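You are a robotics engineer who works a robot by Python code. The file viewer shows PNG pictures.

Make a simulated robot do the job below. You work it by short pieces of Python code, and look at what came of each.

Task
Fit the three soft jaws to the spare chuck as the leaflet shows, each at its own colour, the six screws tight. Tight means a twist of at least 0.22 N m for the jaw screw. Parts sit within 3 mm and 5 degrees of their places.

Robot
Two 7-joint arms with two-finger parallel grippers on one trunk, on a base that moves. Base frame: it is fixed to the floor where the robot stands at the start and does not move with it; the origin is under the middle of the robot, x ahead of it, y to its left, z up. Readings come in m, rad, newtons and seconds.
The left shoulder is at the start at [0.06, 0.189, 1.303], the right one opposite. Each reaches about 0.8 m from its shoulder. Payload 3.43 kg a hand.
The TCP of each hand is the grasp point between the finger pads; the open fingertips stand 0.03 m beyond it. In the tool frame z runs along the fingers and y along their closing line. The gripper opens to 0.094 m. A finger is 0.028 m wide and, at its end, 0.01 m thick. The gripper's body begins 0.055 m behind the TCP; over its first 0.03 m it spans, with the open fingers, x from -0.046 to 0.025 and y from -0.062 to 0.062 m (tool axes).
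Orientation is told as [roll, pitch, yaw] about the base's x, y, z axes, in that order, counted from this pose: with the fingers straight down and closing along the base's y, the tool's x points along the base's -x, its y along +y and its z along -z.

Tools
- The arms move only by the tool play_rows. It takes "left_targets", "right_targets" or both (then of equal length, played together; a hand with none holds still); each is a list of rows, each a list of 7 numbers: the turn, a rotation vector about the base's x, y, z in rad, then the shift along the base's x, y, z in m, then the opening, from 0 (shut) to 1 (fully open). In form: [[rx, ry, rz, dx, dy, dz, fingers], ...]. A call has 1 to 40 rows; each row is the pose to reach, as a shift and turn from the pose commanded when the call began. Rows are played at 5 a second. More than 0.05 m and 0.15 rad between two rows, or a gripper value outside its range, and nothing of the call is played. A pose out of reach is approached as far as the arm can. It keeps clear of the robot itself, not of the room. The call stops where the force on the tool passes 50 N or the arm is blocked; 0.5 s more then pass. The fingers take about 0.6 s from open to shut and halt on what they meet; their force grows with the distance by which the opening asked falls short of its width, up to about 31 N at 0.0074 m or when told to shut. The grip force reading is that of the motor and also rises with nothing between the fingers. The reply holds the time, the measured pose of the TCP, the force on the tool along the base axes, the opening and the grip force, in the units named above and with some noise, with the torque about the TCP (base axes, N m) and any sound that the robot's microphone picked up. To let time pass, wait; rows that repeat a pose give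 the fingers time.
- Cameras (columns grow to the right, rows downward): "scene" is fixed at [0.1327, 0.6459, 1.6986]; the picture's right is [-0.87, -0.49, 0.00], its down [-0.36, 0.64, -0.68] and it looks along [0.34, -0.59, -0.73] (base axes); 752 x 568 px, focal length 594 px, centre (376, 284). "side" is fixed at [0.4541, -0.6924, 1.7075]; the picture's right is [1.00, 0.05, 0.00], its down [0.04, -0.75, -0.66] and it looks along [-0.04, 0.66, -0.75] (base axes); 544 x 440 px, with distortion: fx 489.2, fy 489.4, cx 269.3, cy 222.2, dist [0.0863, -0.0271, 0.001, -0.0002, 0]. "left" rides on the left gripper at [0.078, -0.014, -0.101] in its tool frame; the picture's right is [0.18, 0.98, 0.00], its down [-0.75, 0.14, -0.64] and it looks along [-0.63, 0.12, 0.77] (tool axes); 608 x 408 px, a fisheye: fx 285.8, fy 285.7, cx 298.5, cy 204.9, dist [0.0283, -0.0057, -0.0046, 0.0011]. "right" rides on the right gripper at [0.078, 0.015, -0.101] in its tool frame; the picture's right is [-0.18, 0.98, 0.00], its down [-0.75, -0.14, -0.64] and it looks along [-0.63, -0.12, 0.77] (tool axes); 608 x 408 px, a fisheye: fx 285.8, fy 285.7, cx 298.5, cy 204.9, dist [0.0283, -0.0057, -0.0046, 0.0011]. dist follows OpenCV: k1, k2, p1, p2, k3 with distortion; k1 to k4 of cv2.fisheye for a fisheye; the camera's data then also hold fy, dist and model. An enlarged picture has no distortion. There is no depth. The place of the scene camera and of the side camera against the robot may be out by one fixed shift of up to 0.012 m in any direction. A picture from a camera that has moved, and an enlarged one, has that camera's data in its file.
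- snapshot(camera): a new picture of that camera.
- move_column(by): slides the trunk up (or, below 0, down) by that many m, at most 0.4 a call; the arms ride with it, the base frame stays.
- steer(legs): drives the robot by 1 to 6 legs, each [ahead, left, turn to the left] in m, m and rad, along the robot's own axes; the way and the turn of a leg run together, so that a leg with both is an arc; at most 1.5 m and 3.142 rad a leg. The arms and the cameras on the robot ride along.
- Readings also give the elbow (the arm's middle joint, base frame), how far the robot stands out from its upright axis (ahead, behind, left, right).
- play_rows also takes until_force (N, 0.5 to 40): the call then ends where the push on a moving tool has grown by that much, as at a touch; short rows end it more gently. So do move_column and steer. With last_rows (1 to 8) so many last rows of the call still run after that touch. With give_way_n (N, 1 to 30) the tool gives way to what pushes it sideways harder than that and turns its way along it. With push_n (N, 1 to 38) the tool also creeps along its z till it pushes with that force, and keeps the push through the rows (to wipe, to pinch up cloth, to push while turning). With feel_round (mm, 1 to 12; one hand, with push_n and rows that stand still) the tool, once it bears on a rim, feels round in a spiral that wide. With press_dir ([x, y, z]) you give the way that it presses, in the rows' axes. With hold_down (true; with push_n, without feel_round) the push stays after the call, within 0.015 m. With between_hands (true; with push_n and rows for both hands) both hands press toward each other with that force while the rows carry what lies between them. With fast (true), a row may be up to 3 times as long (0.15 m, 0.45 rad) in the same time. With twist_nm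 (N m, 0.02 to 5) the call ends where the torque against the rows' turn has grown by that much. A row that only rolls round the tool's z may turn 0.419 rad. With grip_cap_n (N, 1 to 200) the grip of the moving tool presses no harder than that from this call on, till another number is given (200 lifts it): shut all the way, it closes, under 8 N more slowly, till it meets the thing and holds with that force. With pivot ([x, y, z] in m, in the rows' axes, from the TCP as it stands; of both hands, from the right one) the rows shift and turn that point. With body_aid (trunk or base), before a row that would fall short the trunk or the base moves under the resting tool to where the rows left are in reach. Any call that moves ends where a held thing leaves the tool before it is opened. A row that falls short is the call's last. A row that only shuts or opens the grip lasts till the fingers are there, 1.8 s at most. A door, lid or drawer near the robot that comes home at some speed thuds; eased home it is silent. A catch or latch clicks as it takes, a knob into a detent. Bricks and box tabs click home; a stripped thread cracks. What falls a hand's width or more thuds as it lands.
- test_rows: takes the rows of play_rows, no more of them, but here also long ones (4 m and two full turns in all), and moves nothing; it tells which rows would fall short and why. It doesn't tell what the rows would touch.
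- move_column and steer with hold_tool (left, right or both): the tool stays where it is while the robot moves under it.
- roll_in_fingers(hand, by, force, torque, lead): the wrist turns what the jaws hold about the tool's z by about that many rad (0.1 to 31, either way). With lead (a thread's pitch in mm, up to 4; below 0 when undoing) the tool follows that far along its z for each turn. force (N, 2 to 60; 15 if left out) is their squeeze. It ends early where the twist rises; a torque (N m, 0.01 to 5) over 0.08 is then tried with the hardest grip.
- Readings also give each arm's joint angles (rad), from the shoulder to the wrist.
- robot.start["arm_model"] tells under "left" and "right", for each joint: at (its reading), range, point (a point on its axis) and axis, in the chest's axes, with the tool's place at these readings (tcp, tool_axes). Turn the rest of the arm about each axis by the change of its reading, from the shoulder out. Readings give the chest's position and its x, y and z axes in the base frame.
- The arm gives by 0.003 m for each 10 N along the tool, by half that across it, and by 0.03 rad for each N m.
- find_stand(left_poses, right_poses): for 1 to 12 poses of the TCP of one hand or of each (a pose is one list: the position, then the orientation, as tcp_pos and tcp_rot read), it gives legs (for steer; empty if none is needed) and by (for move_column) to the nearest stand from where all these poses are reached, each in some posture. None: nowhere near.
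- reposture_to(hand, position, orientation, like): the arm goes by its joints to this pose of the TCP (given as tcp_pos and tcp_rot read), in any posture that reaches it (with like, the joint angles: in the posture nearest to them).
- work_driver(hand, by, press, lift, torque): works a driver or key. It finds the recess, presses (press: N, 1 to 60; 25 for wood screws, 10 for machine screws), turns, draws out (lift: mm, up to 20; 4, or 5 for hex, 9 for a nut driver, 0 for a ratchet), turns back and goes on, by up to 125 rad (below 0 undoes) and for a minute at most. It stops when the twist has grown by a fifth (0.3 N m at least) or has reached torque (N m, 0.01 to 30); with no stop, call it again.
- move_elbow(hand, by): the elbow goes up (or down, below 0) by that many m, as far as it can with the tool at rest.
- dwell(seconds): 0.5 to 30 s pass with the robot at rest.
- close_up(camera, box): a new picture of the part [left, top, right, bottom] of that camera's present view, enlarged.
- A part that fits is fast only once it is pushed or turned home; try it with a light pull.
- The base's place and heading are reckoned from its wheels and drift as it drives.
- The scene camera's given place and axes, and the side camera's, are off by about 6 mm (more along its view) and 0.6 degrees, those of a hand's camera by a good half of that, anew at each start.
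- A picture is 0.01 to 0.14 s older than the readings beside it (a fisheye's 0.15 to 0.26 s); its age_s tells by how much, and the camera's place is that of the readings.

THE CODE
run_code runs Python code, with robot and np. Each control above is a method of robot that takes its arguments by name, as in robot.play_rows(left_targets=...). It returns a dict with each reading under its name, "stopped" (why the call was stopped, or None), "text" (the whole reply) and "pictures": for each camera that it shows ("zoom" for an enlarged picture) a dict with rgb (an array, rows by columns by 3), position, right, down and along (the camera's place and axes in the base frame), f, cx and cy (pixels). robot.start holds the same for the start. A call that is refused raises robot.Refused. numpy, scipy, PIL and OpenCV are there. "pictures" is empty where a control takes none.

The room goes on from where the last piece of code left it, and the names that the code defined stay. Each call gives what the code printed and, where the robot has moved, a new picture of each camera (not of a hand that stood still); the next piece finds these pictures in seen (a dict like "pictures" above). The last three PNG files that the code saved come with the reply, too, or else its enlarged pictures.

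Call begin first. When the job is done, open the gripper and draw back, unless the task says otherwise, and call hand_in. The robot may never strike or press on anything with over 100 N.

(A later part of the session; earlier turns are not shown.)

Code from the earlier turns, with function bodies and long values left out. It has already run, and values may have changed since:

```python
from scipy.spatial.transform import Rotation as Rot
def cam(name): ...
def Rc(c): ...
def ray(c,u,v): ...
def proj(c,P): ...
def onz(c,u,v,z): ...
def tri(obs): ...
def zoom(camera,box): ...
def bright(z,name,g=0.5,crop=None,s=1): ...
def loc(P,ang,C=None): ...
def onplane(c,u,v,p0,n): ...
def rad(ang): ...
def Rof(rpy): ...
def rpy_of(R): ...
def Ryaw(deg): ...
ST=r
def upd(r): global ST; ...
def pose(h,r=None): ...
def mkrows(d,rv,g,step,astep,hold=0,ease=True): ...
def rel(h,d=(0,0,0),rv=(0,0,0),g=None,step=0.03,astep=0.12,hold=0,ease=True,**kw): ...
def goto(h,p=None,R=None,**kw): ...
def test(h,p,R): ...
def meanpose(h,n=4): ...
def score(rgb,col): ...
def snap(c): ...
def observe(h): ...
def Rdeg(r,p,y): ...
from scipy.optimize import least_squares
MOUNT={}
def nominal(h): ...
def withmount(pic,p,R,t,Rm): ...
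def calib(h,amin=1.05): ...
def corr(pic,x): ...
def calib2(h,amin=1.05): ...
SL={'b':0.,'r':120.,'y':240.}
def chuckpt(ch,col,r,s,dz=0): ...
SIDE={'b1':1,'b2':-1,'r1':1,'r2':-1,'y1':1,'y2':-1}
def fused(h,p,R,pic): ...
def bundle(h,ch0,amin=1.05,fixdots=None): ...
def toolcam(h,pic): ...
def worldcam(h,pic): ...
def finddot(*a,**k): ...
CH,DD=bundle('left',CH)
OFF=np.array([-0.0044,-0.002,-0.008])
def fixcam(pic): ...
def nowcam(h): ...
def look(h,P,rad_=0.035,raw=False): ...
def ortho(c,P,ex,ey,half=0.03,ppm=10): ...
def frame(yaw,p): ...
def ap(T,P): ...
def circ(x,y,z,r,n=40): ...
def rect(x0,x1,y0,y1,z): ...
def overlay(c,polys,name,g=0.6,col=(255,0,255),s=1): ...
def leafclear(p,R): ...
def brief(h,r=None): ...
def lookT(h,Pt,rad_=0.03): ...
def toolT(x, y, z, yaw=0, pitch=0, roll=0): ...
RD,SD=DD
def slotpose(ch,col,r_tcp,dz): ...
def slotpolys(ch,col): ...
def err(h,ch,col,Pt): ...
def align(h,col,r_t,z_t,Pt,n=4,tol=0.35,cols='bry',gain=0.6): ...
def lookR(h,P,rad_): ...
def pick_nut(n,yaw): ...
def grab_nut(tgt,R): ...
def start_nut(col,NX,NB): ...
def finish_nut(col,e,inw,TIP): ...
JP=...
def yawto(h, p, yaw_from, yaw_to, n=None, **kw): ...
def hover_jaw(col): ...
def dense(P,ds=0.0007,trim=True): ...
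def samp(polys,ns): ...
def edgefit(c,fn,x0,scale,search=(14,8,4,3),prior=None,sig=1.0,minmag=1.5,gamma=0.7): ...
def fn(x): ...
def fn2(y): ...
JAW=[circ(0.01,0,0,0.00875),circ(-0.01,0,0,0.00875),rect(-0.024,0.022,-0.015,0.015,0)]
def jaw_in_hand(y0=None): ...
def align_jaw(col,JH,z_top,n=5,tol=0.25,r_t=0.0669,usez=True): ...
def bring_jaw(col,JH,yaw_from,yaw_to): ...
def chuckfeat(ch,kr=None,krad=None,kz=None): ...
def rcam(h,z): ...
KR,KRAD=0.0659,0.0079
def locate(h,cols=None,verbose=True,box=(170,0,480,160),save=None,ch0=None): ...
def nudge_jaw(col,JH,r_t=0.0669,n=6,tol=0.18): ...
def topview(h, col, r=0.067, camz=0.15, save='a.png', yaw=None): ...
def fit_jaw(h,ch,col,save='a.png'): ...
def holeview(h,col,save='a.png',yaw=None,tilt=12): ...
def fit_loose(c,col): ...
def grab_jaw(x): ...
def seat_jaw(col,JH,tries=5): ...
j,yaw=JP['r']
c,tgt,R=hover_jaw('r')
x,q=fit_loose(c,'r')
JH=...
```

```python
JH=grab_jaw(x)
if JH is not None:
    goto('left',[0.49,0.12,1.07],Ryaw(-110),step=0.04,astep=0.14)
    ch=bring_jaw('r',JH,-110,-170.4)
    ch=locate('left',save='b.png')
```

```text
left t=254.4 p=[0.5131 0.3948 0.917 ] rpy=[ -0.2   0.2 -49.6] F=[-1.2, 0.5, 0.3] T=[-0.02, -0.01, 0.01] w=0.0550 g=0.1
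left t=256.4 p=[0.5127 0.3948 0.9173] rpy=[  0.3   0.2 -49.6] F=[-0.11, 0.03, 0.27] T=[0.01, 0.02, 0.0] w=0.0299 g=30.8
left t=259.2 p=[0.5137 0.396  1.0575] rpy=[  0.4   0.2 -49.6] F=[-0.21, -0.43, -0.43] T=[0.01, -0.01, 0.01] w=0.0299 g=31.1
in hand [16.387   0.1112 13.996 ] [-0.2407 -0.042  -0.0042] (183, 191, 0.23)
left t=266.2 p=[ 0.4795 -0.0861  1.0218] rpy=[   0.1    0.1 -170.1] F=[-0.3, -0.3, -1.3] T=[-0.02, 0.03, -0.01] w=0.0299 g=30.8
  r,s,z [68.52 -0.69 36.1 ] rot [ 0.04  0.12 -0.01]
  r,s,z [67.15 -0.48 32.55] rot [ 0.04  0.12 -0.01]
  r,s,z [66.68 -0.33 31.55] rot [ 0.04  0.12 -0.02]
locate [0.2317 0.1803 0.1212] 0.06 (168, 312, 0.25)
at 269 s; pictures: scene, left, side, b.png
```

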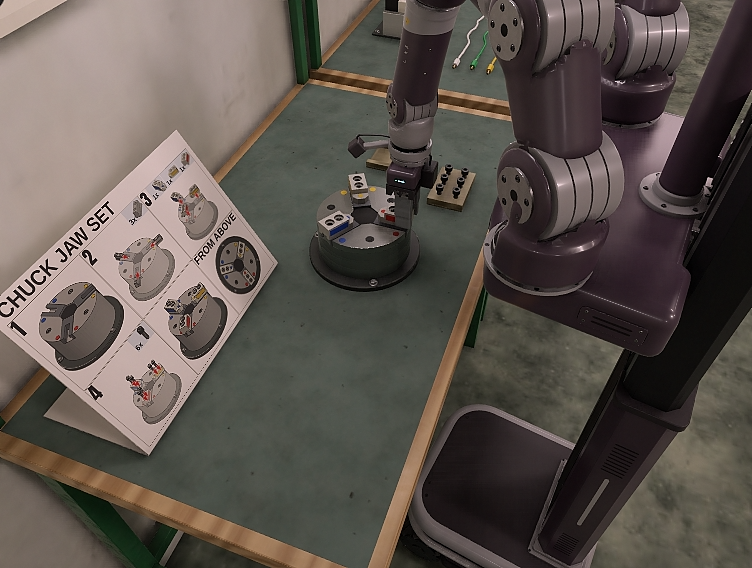

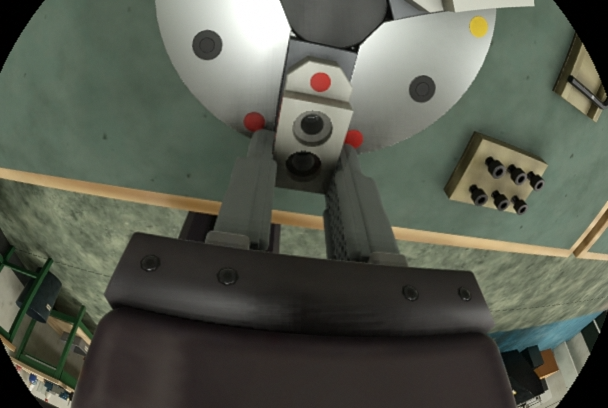

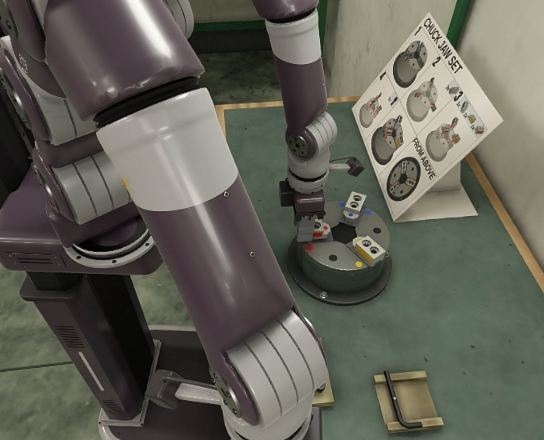

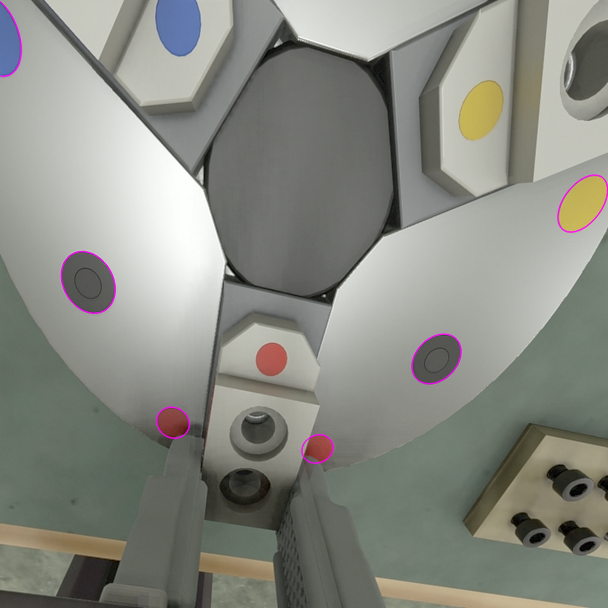

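```python
y=seat_jaw('r',JH)
if y is not None:
    rel('left',[0.02,0.02,0.04])
    yawto('left',[0.47,0.27,1.12],-170,-30); brief('left')
```

```text
before [66.65 -0.27 31.6 ]
left t=272.6 p=[ 0.4813 -0.086   1.0115] rpy=[   0.1    0.1 -170.1] F=[-1.1, 0.1, -0.2] T=[0.02, 0.02, -0.01] w=0.0299 g=30.8 | stopped in row 11 (left hand): the force on the tool changed by as much as was asked; the commanded pose now lies on the row's line, as far along as the tool got
 before [66.93 -0.09 26.26]
in hand [16.3973  0.0738 13.9893] [-0.2285 -0.0375  0.0131] (177, 191, 0.23)
[66.7821 -0.072  26.3138]
  r,s,z [66.79 -0.09 26.3 ] [-0.2, -0.2, -0.83]
locate [ 1.1178 -0.4974 -0.2308] 0.02 (161, 312, 0.24)
jaw r [66.6916 -0.0548 26.4505] 0.04476278116014053 (258, 298, 0.24)
left t=282.1 p=[0.4688 0.2698 1.1202] rpy=[  0.1  -0.1 -30. ] F=[0.1, 0.1, -0.4] T=[0.0, 0.01, 0.03] w=0.0430 g=0.1
at 282 s; pictures: scene, left, side, a.png
```

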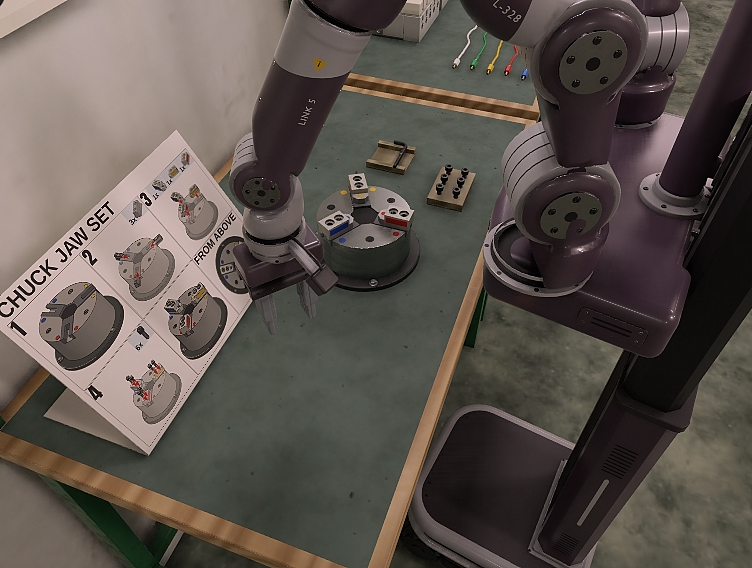

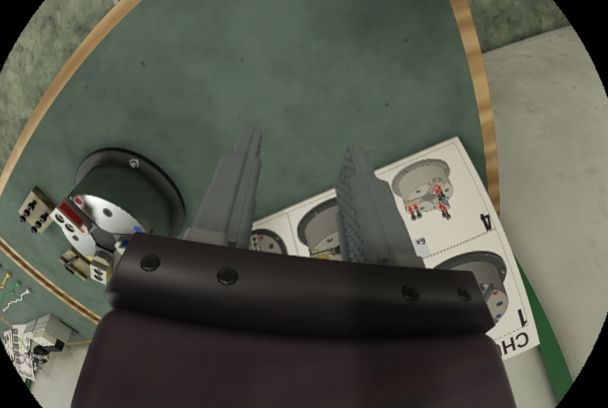

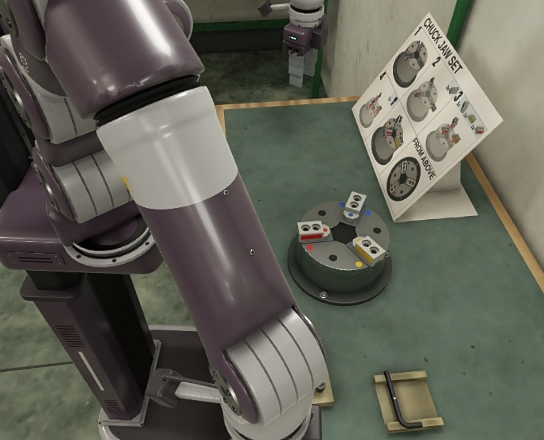

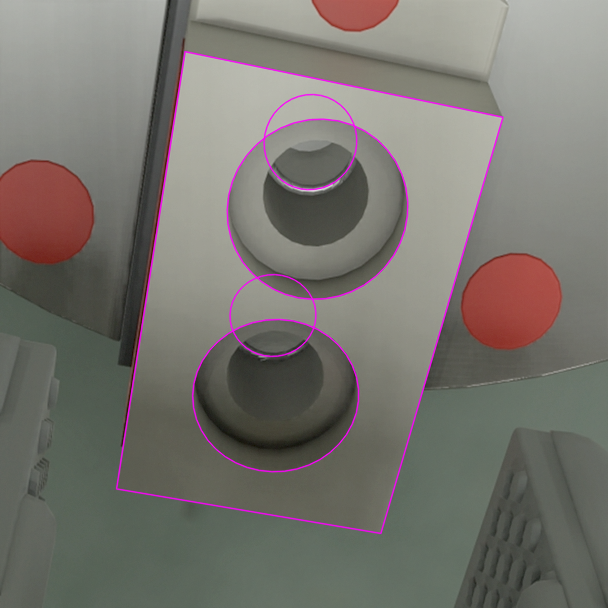

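```python
goto('left',[0.42,0.40,1.15],Ryaw(20),step=0.04)
JAWP={'b':(0.06687,0.0001,-0.1),'y':(0.06678,0.00026,0.28),'r':(0.0667,-0.00005,0.04)}
def holept(ch,col,i,z=0.0263):
    r,s,a=JAWP[col]; d=0.01*i   # i=+1 outer, -1 inner
    return chuckpt(ch,col,r+d,s+d*np.radians(a),z)
def circles(ch):
    out={k:(chuckpt(ch,k[0],RD,SD*SIDE[k]),0.006) for k in SIDE}
    for i in range(3): out['k%d'%i]=(np.r_[ch[:3]]+KR*rad(ch[3]+60+120*i),KRAD)
    for col in 'byr':
        for i in (-1,1): out['h%s%d'%(col,i)]=(holept(ch,col,i),0.00875)
    return out
RAW=[]
def observe2(h):
    upd(robot.dwell(seconds=0.6)); p,R=pose(h); pic=snap(h); RAW.append((p,R,pic))
goto('right',[0.50,-0.30,1.15],Ryaw(0),step=0.04)
for p,a in [([0.55,-0.07,1.11],(0,0,0)),([0.54,-0.07,1.075],(0,0,20)),([0.56,-0.06,1.09],(0,0,60)),([0.56,-0.06,1.09],(0,0,110)),([0.56,-0.06,1.09],(0,0,160)),([0.56,-0.07,1.12],(0,0,30)),([0.56,-0.08,1.09],(0,0,-45)),([0.56,-0.08,1.09],(0,0,-90)),
            ([0.53,-0.07,1.08],(0,0,-20)),([0.54,-0.07,1.08],(0,-20,0)),([0.54,-0.07,1.09],(20,0,0)),([0.54,-0.07,1.09],(-20,0,0)),([0.53,-0.07,1.10],(0,15,0)),([0.52,-0.08,1.06],(0,0,10))]:
    r=goto('right',p,Rdeg(*a),astep=0.14); 
    if r['stopped']: brief('right')
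    observe2('right')
brief('right'); print([l for l in ST['text'].split('\n') if 'allow' in l], [l for l in r['text'].split('\n') if 'allow' in l])
```

```text
right t=326.1 p=[ 0.5186 -0.0794  1.06  ] rpy=[0.  0.2 9.9] F=[-0.41, 0.17, -0.18] T=[-0.01, 0.01, 0.0] w=0.0937 g=0.1
[] ["right joints allow a turn about the tool's z of: [2.618, -3.316]"]
at 326 s; pictures: scene, right, left, side
```

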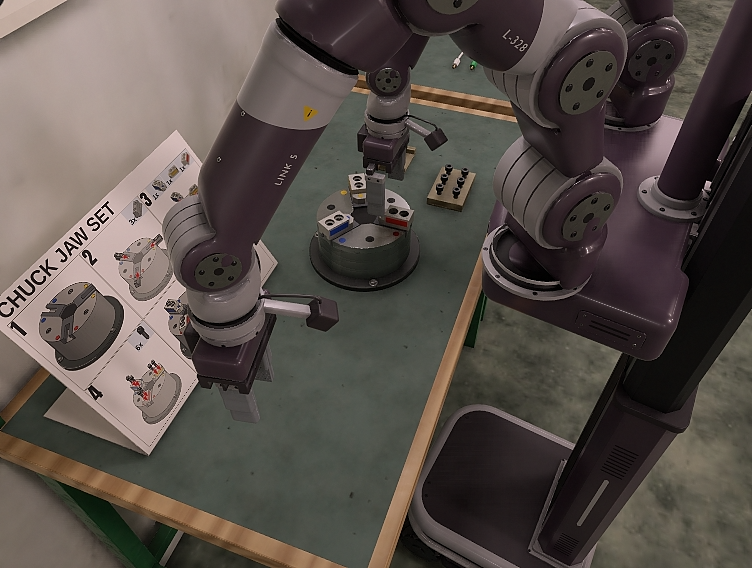

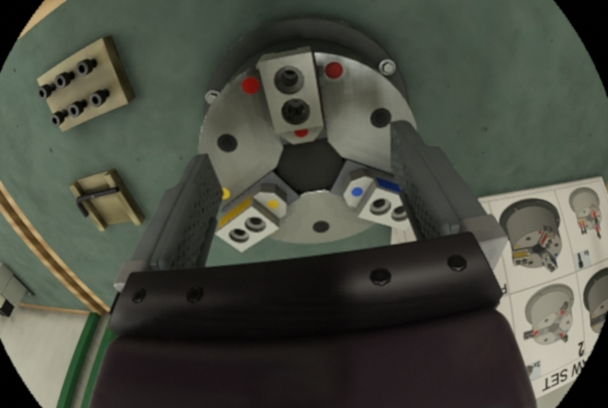

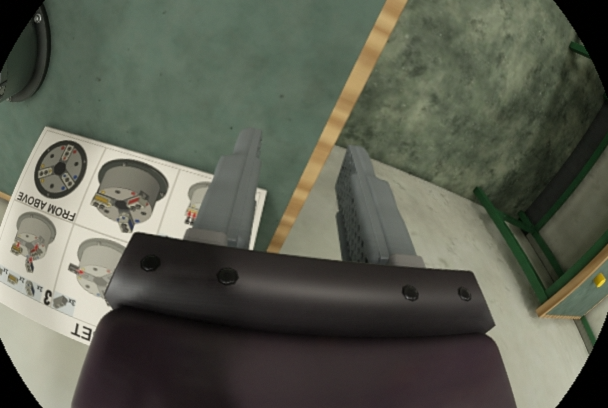

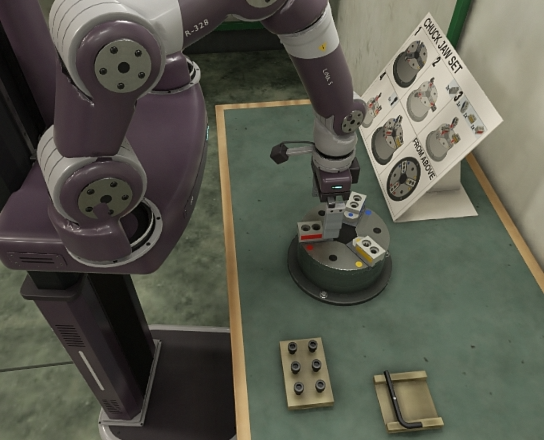

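```python
print(len(RAW)); brief('right')
ts=[R.T@(pic['position']-p) for p,R,pic in RAW]; Rs=[R.T@Rc(pic) for p,R,pic in RAW]
t0=np.mean(ts,0); Rm0=Rot.from_matrix(Rs).mean().as_matrix(); print(t0,np.std(ts,0)*1000)
MOUNT['right']=dict(t0=t0,R0=Rm0,t=t0.copy(),R=Rm0.copy())
def detect(h,p,R,pic,search):
    M=MOUNT[h]; pf,Rf=fused(h,p,R,pic); c=withmount(pic,pf,Rf,M['t'],M['R'])
    feats=lambda x:[circ(*P,r,32) for P,r in circles(x).values()]
    x,q=edgefit(c,feats,CH,[1e-3]*3+[1],search=search,minmag=4,sig=0.6,prior=[0.01,0.01,0.01,1])
    o={}
    for k,(P,r) in circles(x).items():
        uv=proj(c,P)[0]
        if not(14<uv[0]<594 and 14<uv[1]<235): continue
        try: y,qq=edgefit(c,lambda y:[circ(y[0],y[1],P[2],r,32)],P[:2],[1e-3]*2,search=(2.5,2),minmag=4,sig=0.6)
        except Exception as ex: continue
        if qq[0]>=31 and qq[2]<0.35 and np.linalg.norm(y-P[:2])<0.0008: o[k]=proj(c,[y[0],y[1],P[2]])[0]
    return x,q,o
def bundle2(h,views):
    M=MOUNT[h]; obs=[(*fused(h,p,R,pic),pic,o) for p,R,pic,o in views if len(o)>=3]; N=len(obs)
    def res(x):
        t=M['t0']+x[:3]; Rm=Rot.from_rotvec(x[3:6]).as_matrix()@M['R0']; ch=np.r_[x[6:9],np.degrees(x[9])]; CC=circles(ch); out=[]
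        for j,(p,R,pic,o) in enumerate(obs):
            e=x[10+6*j:16+6*j]; c=withmount(pic,p+e[:3],Rot.from_rotvec(e[3:]).as_matrix()@R,t,Rm)
            out+=list(((proj(c,[CC[k][0] for k in o])-np.array(list(o.values())))/0.2).ravel())
            out+=list(e[:3]/0.0005)+list(e[3:]/0.001)
        out+=list((x[6:9]-CH[:3])/0.0005)+[(np.degrees(x[9])-CH[3])/0.15]
        return np.array(out)
    x0=np.r_[np.zeros(6),CH[:3],np.radians(CH[3]),np.zeros(6*N)]
    s=least_squares(res,x0,loss='soft_l1',f_scale=1.5,x_scale=0.001); x=s.x
    sd=np.sqrt(np.diag(np.linalg.inv(s.jac.T@s.jac)))
    print('N',N,'chi',np.sqrt(np.mean(res(x)**2)),'dt',x[:3]*1000,'+-',sd[:3]*1000,'rot',np.degrees(x[3:6]),'+-',np.degrees(sd[3:6]))
    print('chuck d',(x[6:9]-CH[:3])*1000,np.degrees(x[9])-CH[3]); E=x[10:].reshape(-1,6); print('pose sd',E[:,:3].std(0)*1000,np.degrees(E[:,3:].std(0)))
    M['t']=M['t0']+x[:3]; M['R']=Rot.from_rotvec(x[3:6]).as_matrix()@M['R0']
for search in [(9,7,5,3,2),(4,3,2)]:
    views=[]
    for p,R,pic in RAW:
        x,q,o=detect('right',p,R,pic,search); views.append((p,R,pic,o)); print(np.round((x[:3]-CH[:3])*1000,1),round(x[3]-CH[3],2),q,len(o))
    bundle2('right',views)
z1=zoom('right',[140,125,260,235]); z2=zoom('right',[350,90,470,200])
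```

```text
14
right t=326.1 p=[ 0.5186 -0.0794  1.06  ] rpy=[0.  0.2 9.9] F=[-0.41, 0.17, -0.18] T=[-0.01, 0.01, 0.0] w=0.0937 g=0.1
[ 0.0785  0.0151 -0.1007] [0.9068 1.0583 0.929 ]
[-2.2  1.5  1.4] 0.26 (435, 480, 0.25) 9
[-2.5  1.2  1.3] 0.25 (410, 480, 0.25) 9
[-2.8 -1.5  2. ] 0.35 (400, 480, 0.25) 12
[ 0.  -2.9  1.6] 0.26 (373, 480, 0.25) 7
[ 1.9 -3.   0.8] 0.27 (359, 480, 0.25) 9
[-3.3  1.   2.2] 0.32 (424, 480, 0.25) 10
[-0.9  3.5  1.2] 0.31 (390, 480, 0.25) 8
[2.1 2.8 1.7] 0.34 (359, 480, 0.25) 9
[-1.2  3.1  1.6] 0.14 (399, 480, 0.25) 8
[-1.9  2.1  0. ] 0.26 (401, 480, 0.26) 8
numpy/_core/fromnumeric.py:3860: RuntimeWarning: Mean of empty slice.
  return _methods._mean(a, axis=axis, dtype=dtype,
numpy/_core/_methods.py:144: RuntimeWarning: invalid value encountered in scalar divide
  ret = ret.dtype.type(ret / rcount)
[-1.7  1.   1. ] 0.28 (397, 480, 0.25) 8
[-2.6  1.7  0.3] 0.21 (377, 480, 0.26) 7
[-3.5  2.5  1.1] 0.22 (428, 480, 0.26) 8
[-3.1  1.6  0.5] 0.24 (383, 480, 0.27) 8
N 14 chi 0.6377748758571519 dt [-2.3813 -1.0514  1.3438] +- [0.2382 0.3103 0.5277] rot [ 0.0894 -0.1119  0.3651] +- [0.0424 0.0446 0.13  ]
chuck d [0.176  0.0547 0.2814] -0.07807602794616741
pose sd [0.505  0.3445 0.4627] [0.0125 0.0147 0.0322]
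[ 0.5 -0.5  0.3] -0.09 (435, 480, 0.26) 9
[0.6 0.2 0.3] -0.11 (410, 480, 0.25) 8
[ 0.1 -0.1  0.9] 0.0 (400, 480, 0.25) 12
[0.7 0.2 0.4] -0.1 (374, 480, 0.25) 7
[-0.1 -0.3 -0.3] -0.08 (360, 480, 0.25) 9
[-0.   0.7  1.1] -0.04 (425, 480, 0.26) 9
[-0.3  0.3 -0. ] -0.04 (390, 480, 0.25) 10
[0.3 0.1 0.6] -0.0 (359, 480, 0.25) 9
[0.6 0.3 0.5] -0.22 (397, 480, 0.25) 10
[ 0.9  0.4 -0.1] -0.11 (401, 480, 0.26) 8
[ 0.8 -0.5 -0.7] -0.08 (398, 480, 0.25) 8
[ 0.2 -0.5  0. ] -0.11 (376, 480, 0.26) 7
[-1.2  0.3 -0.5] -0.08 (428, 480, 0.25) 8
[-0.2  0.  -0.5] -0.1 (384, 480, 0.26) 8
N 14 chi 0.6379151329774693 dt [-2.3768 -1.0263  1.3531] +- [0.2374 0.3096 0.527 ] rot [ 0.0972 -0.113   0.3642] +- [0.0423 0.0442 0.1298]
chuck d [0.1802 0.0539 0.2802] -0.07623492960678391
pose sd [0.5092 0.3428 0.454 ] [0.0136 0.0146 0.0356]
at 326 s; pictures: 499_zoom.png, 500_zoom.png
```

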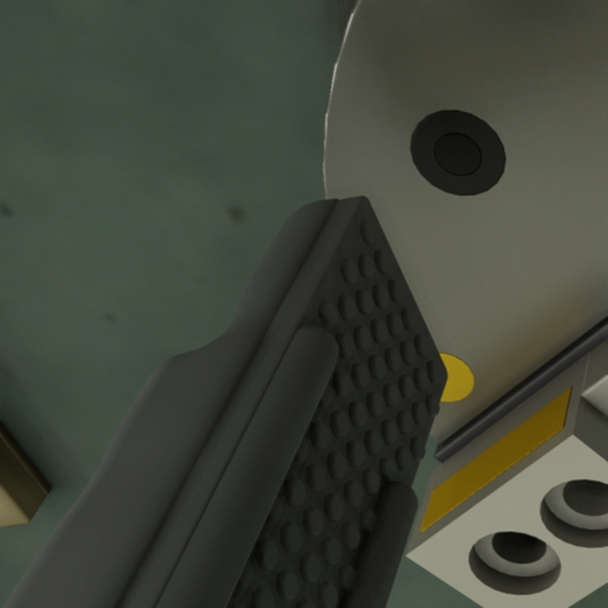

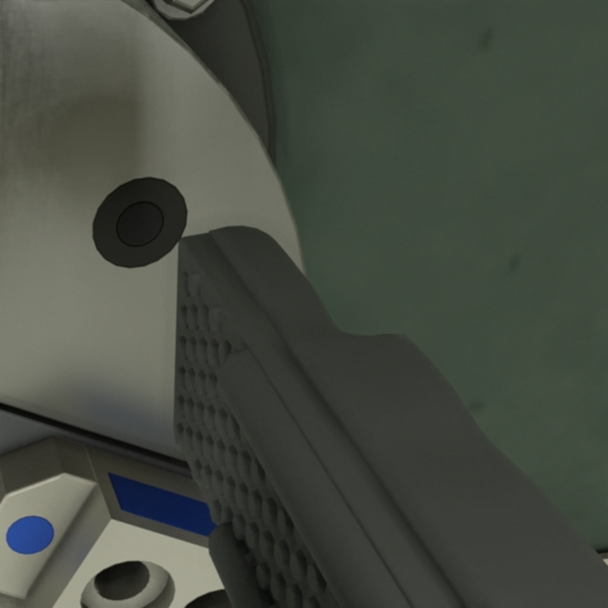

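```python
for z,uv in [(z1,(367,195)),(z1,(448,375)),(z2,(179,237)),(z2,(174,440))]: print(onz(toolcam('right',z),*uv,0.03)*1000)
SC={1:[0.5073,-0.2816],2:[0.4721,-0.2876],3:[0.5132,-0.3166],4:[0.4779,-0.3223],5:[0.519,-0.3519],6:[0.4836,-0.3579]}
SC={k:np.r_[v,0.9273]+OFF for k,v in SC.items()}
rel('right',[0,-0.03,0.03])
goto('right',np.r_[SC[1][:2],1.07],Ryaw(9.5),g=0.30,step=0.04)
goto('right',np.r_[SC[1][:2],0.958],Ryaw(9.5),step=0.03,hold=2); brief('right')
c=lookR('right',SC[1]+[0,0,-0.008],0.025); overlay(c,[circ(*SC[1],0.008),circ(*SC[2],0.008)],'a.png',0.45)
c2=look('side',SC[1]+[0,0,-0.005],0.05); overlay(c2,[],'b.png',0.5);
```

```text
[ 13.9105 -47.3744  30.    ]
[-13.5119 -47.5922  30.    ]
[13.8374 48.3703 30.    ]
[-15.0298  48.4109  30.    ]
right t=330.4 p=[ 0.5038 -0.2843  0.9559] rpy=[-0.2 -0.2  9.4] F=[0.6, 0.11, -0.35] T=[-0.04, 0.05, 0.0] w=0.0277 g=0.0
at 330 s; pictures: scene, right, side, a.png, b.png
```

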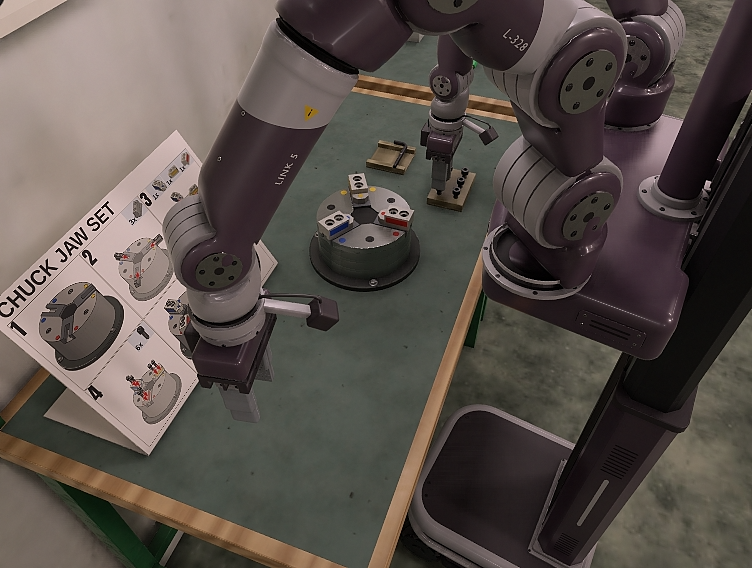

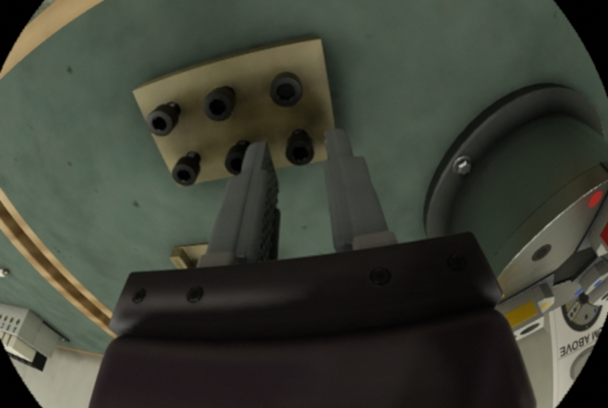

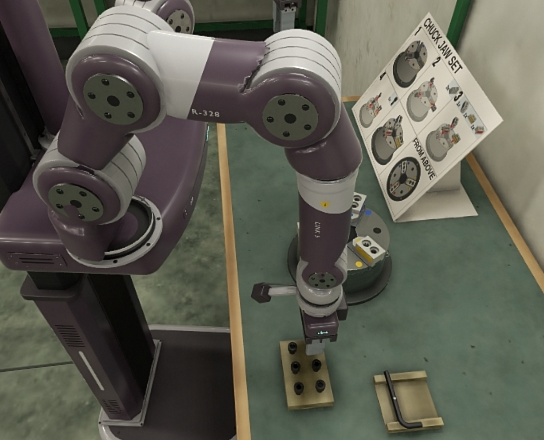

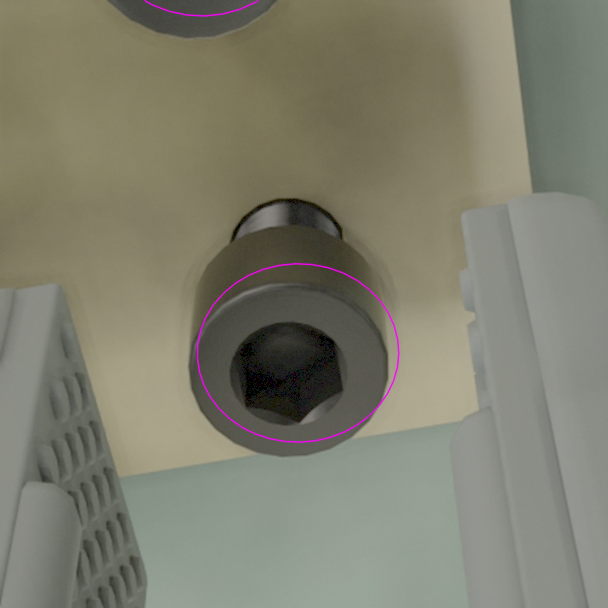

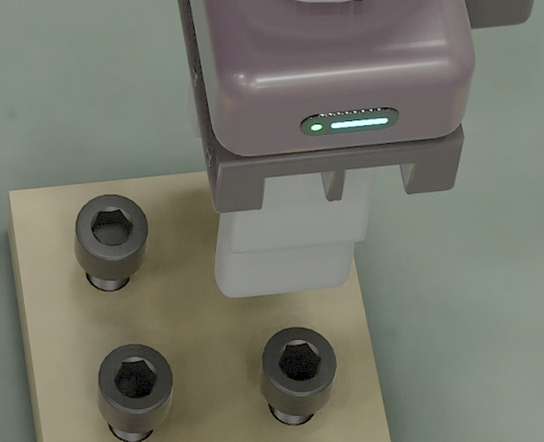

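```python
def arc(x,y,z,r,a0,a1,n=24): t=np.radians(np.linspace(a0,a1,n+1)); return np.c_[x+r*np.cos(t),y+r*np.sin(t),np.full(n+1,z)]
def headpolys(P,campos,R1=0.008,R2=0.00475,dz=-0.0005,H=0.010):
    a=np.degrees(np.arctan2(campos[1]-P[1],campos[0]-P[0]))  # toward camera
    u=rad(a+90)
    return [arc(P[0],P[1],P[2]+dz,R1,a+95,a+265),arc(P[0],P[1],P[2],R2,a-110,a+110),arc(P[0],P[1],P[2]-H,R1,a-80,a+80)]
def fit_head(c,P0,zprior=0.0003,search=(22,12,6,3),save=None):
    f=lambda x:headpolys(x[:3],c['position'],R2=x[3],H=x[4])
    x,q=edgefit(c,f,np.r_[P0,0.00475,0.0097],[1e-3]*5,search=search,prior=[0.01,0.01,zprior,0.0001,0.0002],minmag=1.0,gamma=0.5,sig=1.3)
    if save: overlay(c,f(x),save,0.45)
    return x,q
x,q=fit_head(c,SC[1]+[0.0015,-0.0005,0],0.002,save='a.png'); print(x*1000,q)
vs=[(look('right',SC[1]+[0,0,-0.008],0.025))]
rel('right',[0,0,0.01])
yawto('right',np.r_[SC[1][:2],0.968],9.5,179); goto('right',np.r_[SC[1][:2],0.958],Ryaw(179),hold=2); brief('right')
vs.append(look('right',SC[1]+[0,0,-0.008],0.025))
for v,nm in zip(vs,(None,'b.png')):
    x,q=fit_head(v,SC[1]+[0.0005,-0.0005,0],0.00005,save=nm); print('fixed z',x*1000,q)
    x,q=fit_head(v,x[:3],0.003,search=(6,4,3),save=nm); print('free z',x*1000,q)
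```

```text
[ 504.5456 -284.3912  919.4014    4.7164   10.104 ] (70, 72, 0.16)
right t=338.0 p=[ 0.5042 -0.2844  0.9584] rpy=[ -0.2   0.1 178.9] F=[0.11, -0.37, 0.02] T=[0.01, -0.01, -0.01] w=0.0277 g=0.0
fixed z [ 503.981  -284.4482  919.3066    4.7696   10.3767] (70, 72, 0.19)
free z [ 503.4648 -284.4333  920.1153    4.7176   10.1001] (70, 72, 0.22)
fixed z [ 504.6825 -284.102   919.3038    4.6214   10.7424] (67, 72, 0.33)
free z [ 505.0723 -284.1818  919.9621    4.6274   10.4958] (68, 72, 0.27)
at 338 s; pictures: scene, right, side, a.png, b.png
```

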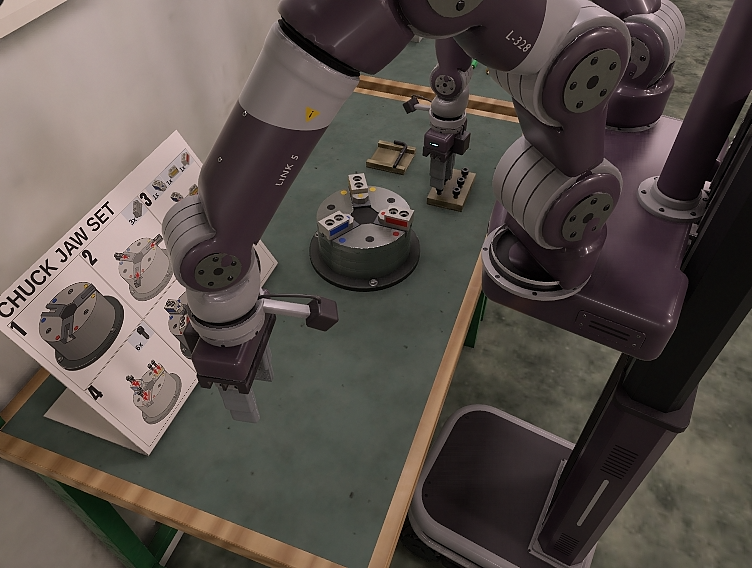

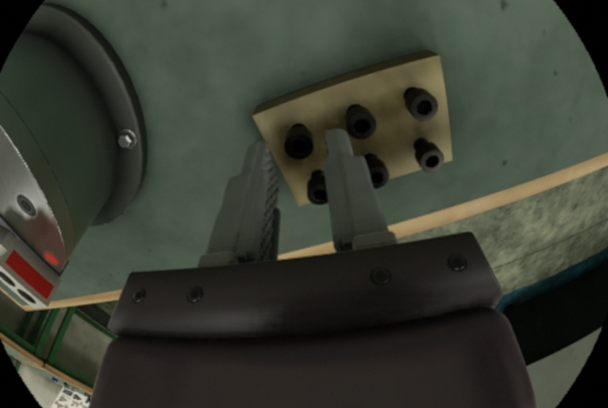

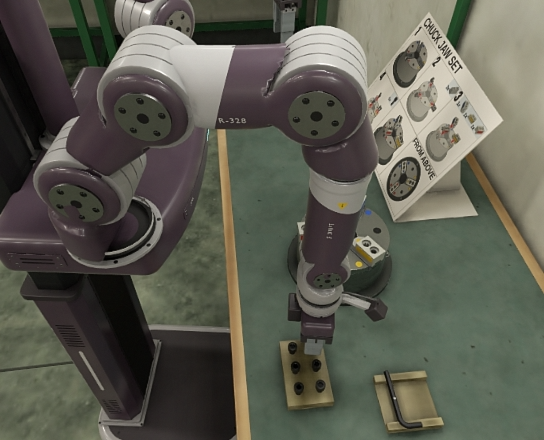

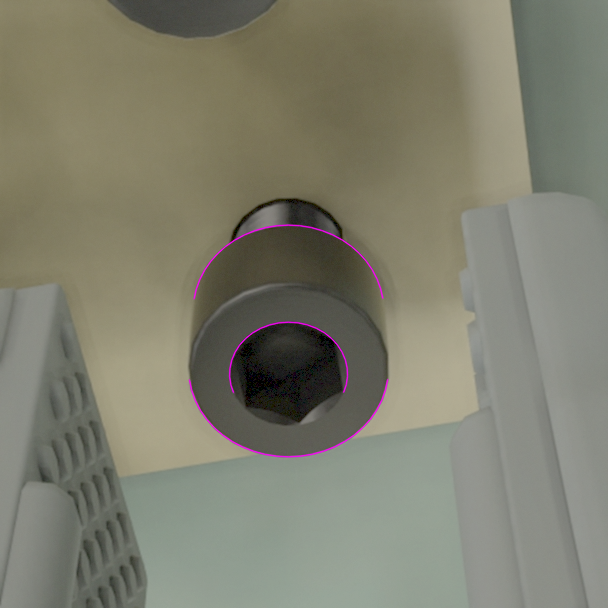

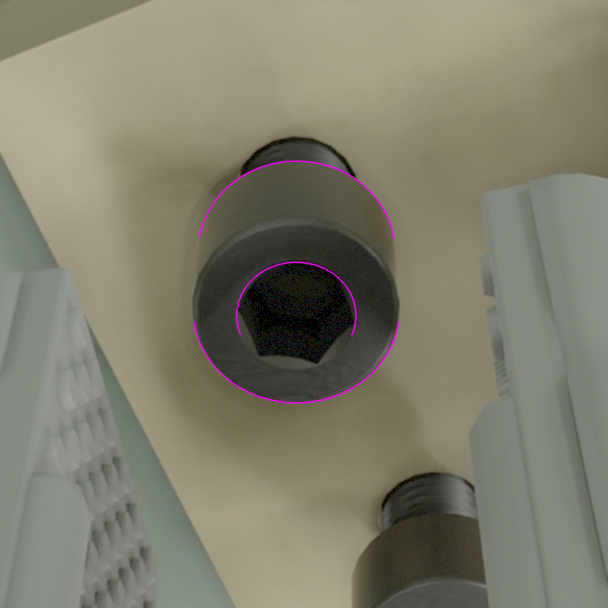

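```python
ZH=0.9188
def head_in_tool(P0w=None,Pt0=None,save=None,zprior=0.0004,search=(22,12,6,3)):
    p,R=pose('right')
    Pw=P0w if P0w is not None else p+R@np.array(Pt0)
    c=lookR('right',Pw+[0,0,-0.006],0.02)
    x,q=fit_head(c,Pw,zprior,search=search,save=save)
    return R.T@(x[:3]-p),x[:3],q
def pick_screw(k,yaw=9.5,depth=0.005):
    P=np.r_[SC[k][:2],ZH]+SOFF
    goto('right',np.r_[P[:2],0.958],Ryaw(yaw),g=0.28,step=0.025,hold=1)
    t,Pw,q=head_in_tool(P); print(' hover',t*1000,q)
    if q[0]<55 or q[2]>0.6: return None
    r=goto('right',np.r_[Pw[:2],ZH+0.03-depth],step=0.005,hold=1,until_force=4)
    if r['stopped']: brief('right'); return None
    for i in range(5):
        upd(robot.dwell(seconds=0.5))
        t,Pw,q=head_in_tool(np.r_[Pw[:2],ZH],search=(14,8,4,3)); print(' low',t*1000,q)
        if abs(t[0])<0.00025 and abs(t[1])<0.0005 and abs(t[2]-(0.03-depth))<0.0008: break
        p,R=pose('right'); rel('right',R@np.array([t[0],t[1],t[2]-(0.03-depth)])*0.65,step=0.003,hold=1)
    rel('right',g=0.0,hold=3); brief('right')
    t,Pw,q=head_in_tool(Pw,search=(14,8,4,3),save='a.png'); print(' gripped',t*1000,q)
    r=rel('right',[0,0,0.028],step=0.003,until_force=8); brief('right')
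    if r['stopped']: return None
    rel('right',[0,0,0.04],step=0.02,hold=1)
    return t
SOFF=np.array([0.0014,-0.0007,0])
rel('right',[0,0,0.01]); yawto('right',np.r_[SC[1][:2],0.968],179,9.5)
t=pick_screw(1)
ct,_=lookT('right',[0,0,0.04],0.028); overlay(ct,[],'b.png',0.45)
p,R=pose('right'); cs=look('scene',p+[0,0,-0.04],0.03); overlay(cs,[],'c.png',0.45);
```

```text
hover [ 0.9707  1.0592 38.8302] (70, 72, 0.2)
 low [ 0.9363 -0.2794 24.8219] (72, 72, 0.24)
 low [-0.218   0.0094 24.6245] (71, 72, 0.24)
right t=350.3 p=[ 0.5035 -0.2832  0.9452] rpy=[ 0.1 -0.2  9.7] F=[0.11, 0.1, -0.02] T=[0.0, 0.01, -0.02] w=0.0132 g=31.0
 gripped [ 0.4013  0.7313 24.0202] (54, 72, 0.4)
right t=353.0 p=[ 0.5037 -0.2823  0.9737] rpy=[ 0.  -0.2  9.7] F=[-0.3, 0.5, 0.1] T=[0.0, -0.01, 0.03] w=0.0132 g=30.9
at 354 s; pictures: scene, right, side, a.png, b.png, c.png
```

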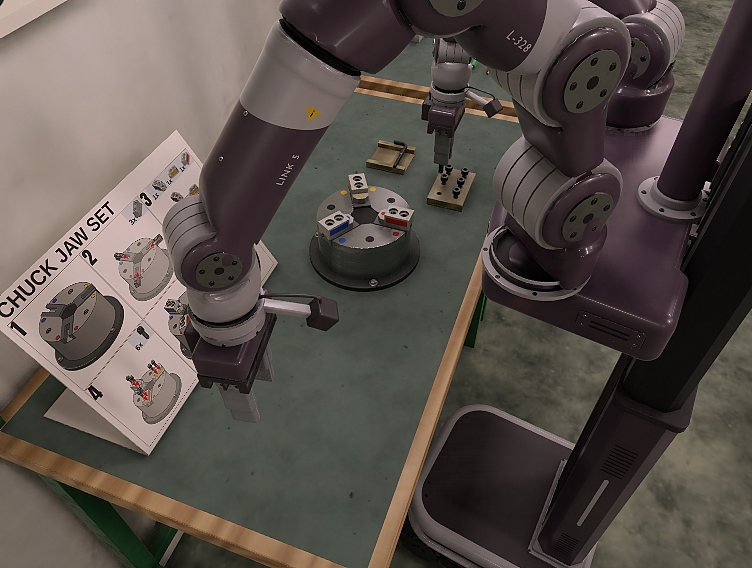

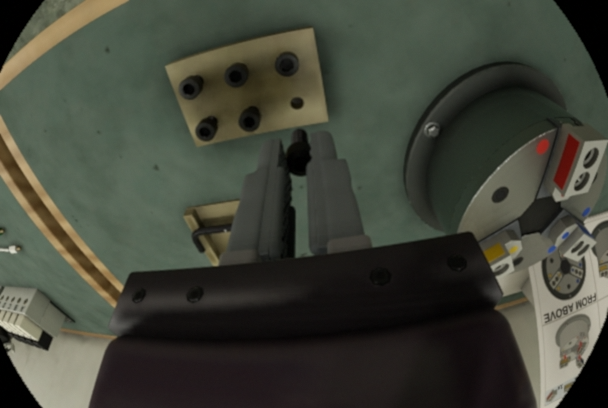

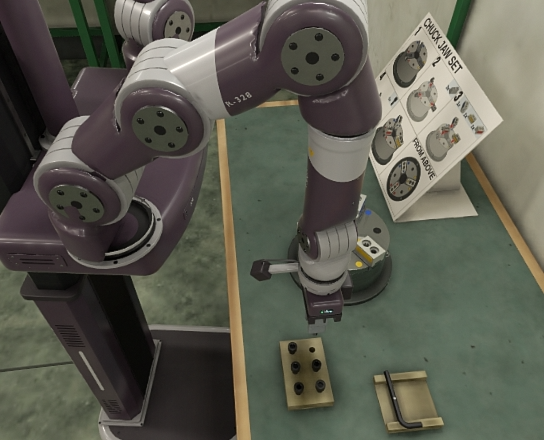

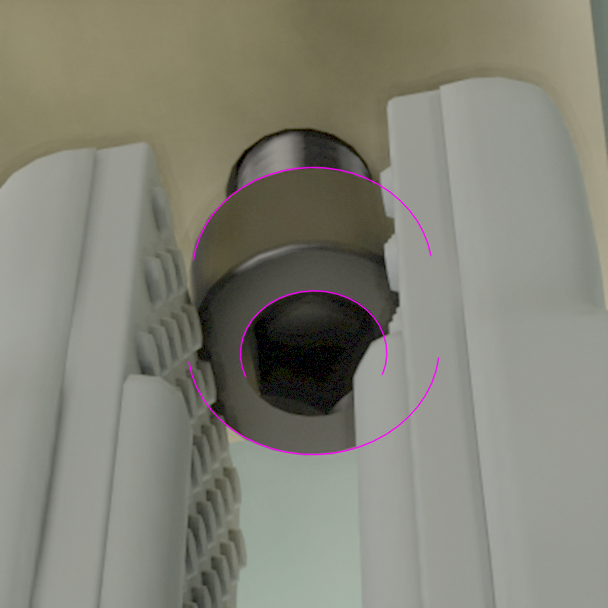

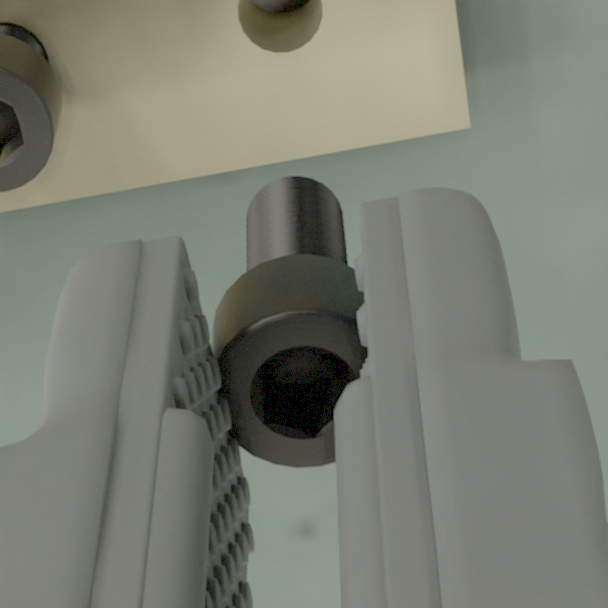

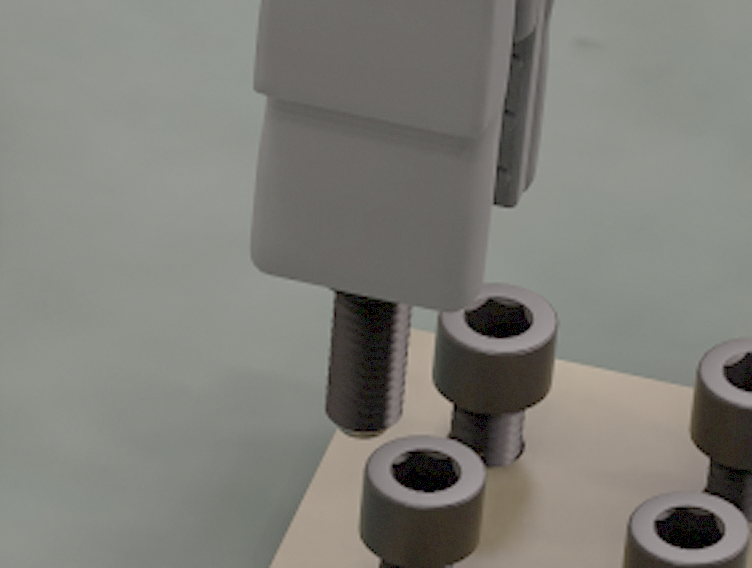

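```python
def screwT(y):
    # y: x,y,z of head top in tool frame, tilt toward +x (deg), tilt toward +y (deg); screw z axis runs to the tip
    T=np.eye(4); T[:3,:3]=Rot.from_euler('yx',[y[3],-y[4]],degrees=True).as_matrix(); T[:3,3]=y[:3]; return T
def screwpolys(T,campos,L=0.025,rs=0.005,full=False):
    cl=np.linalg.solve(T,np.r_[campos,1])[:3]; a=np.degrees(np.arctan2(cl[1],cl[0])); D=np.hypot(cl[0],cl[1]); b=np.degrees(np.arccos(rs/D))
    Q=[arc(0,0,0.0005,0.008,a+150,a+215,10),arc(0,0,0,0.0047,a-70,a+40,14),arc(0,0,0.010,0.008,a-70,a+25,14),arc(0,0,0.010+L-0.001,rs,a-75,a+75,24)]
    for s in(-1,1):
        u=rs*rad(a+s*b); Q.append(np.array([u+[0,0,0.026],u+[0,0,0.010+L-0.0015]]))
    if full:
        Q+=[circ(0,0,0.010+L-0.001,rs),circ(0,0,0.010+L,rs-0.001)]
        for s in(-1,1):
            u=rs*rad(a+s*b); Q.append(np.array([u+[0,0,0.012],u+[0,0,0.010+L-0.0015]]))
    return [ap(T,q) for q in Q]
for L in (0.025,0.028,0.030):
    f=lambda y:screwpolys(screwT(y),ct['position'],L,y[5])
    y,q=edgefit(ct,f,[0,0.0003,0.0245,0,0,0.005],[1e-3]*3+[1,1,1e-3],search=(25,14,8,4,3),prior=[0.01,0.01,0.0003,3,3,0.0003],minmag=1.0,gamma=0.5,sig=1.2)
    print(L,y[:3]*1000,y[3:5],y[5]*1000,q)
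    if L==0.025: overlay(ct,f(y),'a.png',0.45); y25=y
p,R=pose('right'); Tw=np.eye(4); Tw[:3,:3]=R; Tw[:3,3]=p
overlay(cs,screwpolys(Tw@screwT(y25),cs['position'],0.025,full=True)[-4:]+[ap(Tw,rect(-0.014,0.014,0.0066,0.0166,0.03))],'b.png',0.45);
```

```text
0.025 [-0.1535  0.698  25.0938] [-1.2619 -1.6622] 4.912591427502597 (82, 84, 0.24)
0.028 [ 0.4197  0.6627 24.7497] [-4.1374 -1.8337] 4.988710441886213 (77, 92, 0.22)
0.03 [-0.3423  0.6095 25.2447] [ 0.1205 -1.3668] 4.86353335875052 (73, 98, 0.22)
at 354 s; pictures: a.png, b.png
```

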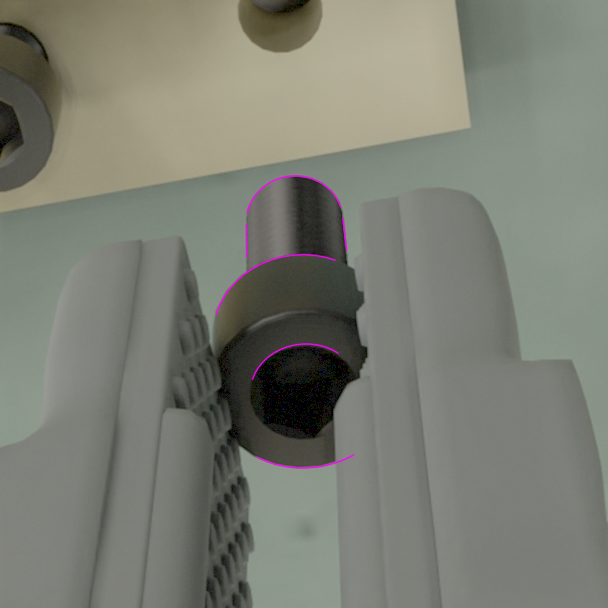

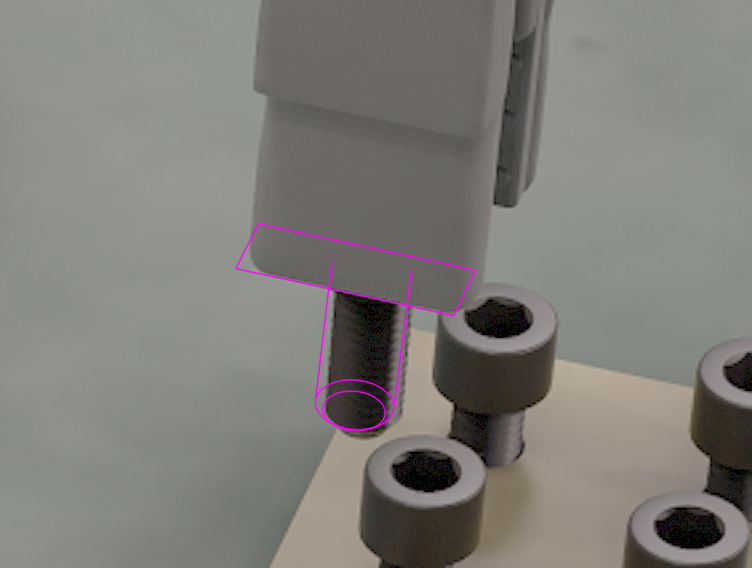

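```python
TIPT=np.array([-0.0004,-0.0003,0.058])   # centre of last full shank circle, tool frame
def scenefeat(ch,col):
    T=frame(ch[3]+SL[col]+180+JAWP[col][2],chuckpt(ch,col,JAWP[col][0],JAWP[col][1],0.0263))
    return [ap(T,q) for q in JAW]
def locate_r(col,save=None,verbose=False):
    ch=locate('right',verbose=verbose,box=(140,0,450,170))
    return ch
def tip_err(ch,col,i):
    p,R=pose('right'); d=p+R@TIPT-holept(ch,col,i,0.0213); return d
def show_tip(ch,col,i,name='a.png'):
    c=lookR('right',holept(ch,col,i,0.028),0.02); p,R=pose('right')
    overlay(c,scenefeat(ch,col)+[circ(*holept(ch,col,i,0.0213),0.00525),circ(*(p+R@TIPT),0.0049)],name,0.5); return c
def bring_screw(col,i,yaw_from,yaw):
    R=Ryaw(yaw); P=holept(CH,col,i)+[0,0,0.004]-R@TIPT
    p,_=pose('right'); goto('right',np.r_[p[:2],1.09],step=0.04)
    yawto('right',np.r_[P[:2],1.09],yaw_from,yaw)
    goto('right',P,R,step=0.015,hold=1)
    for k in range(5):
        ch=locate_r(col); d=tip_err(ch,col,i); print('  tip-hole',np.round(d*1000,2))
        if np.linalg.norm(d[:2])<0.0003: break
        rel('right',np.r_[-d[:2]*0.7,0],step=0.003,hold=1)
    return ch
ch=bring_screw('b',1,9.5,69.6); brief('right')
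c=show_tip(ch,'b',1)
cs=look('scene',holept(ch,'b',1)+[0,0,0.01],0.03); overlay(cs,[],'b.png',0.45);
```

```text
tip-hole [-1.76  2.77  8.17]
  tip-hole [-0.61  0.9   8.3 ]
  tip-hole [-0.77  0.14  8.3 ]
  tip-hole [-0.03 -0.15  9.26]
right t=365.1 p=[ 0.5872 -0.0002  1.061 ] rpy=[ 0.   0.2 69.6] F=[0.27, -0.14, -0.26] T=[0.0, -0.01, 0.03] w=0.0132 g=31.3
at 365 s; pictures: scene, right, side, a.png, b.png
```

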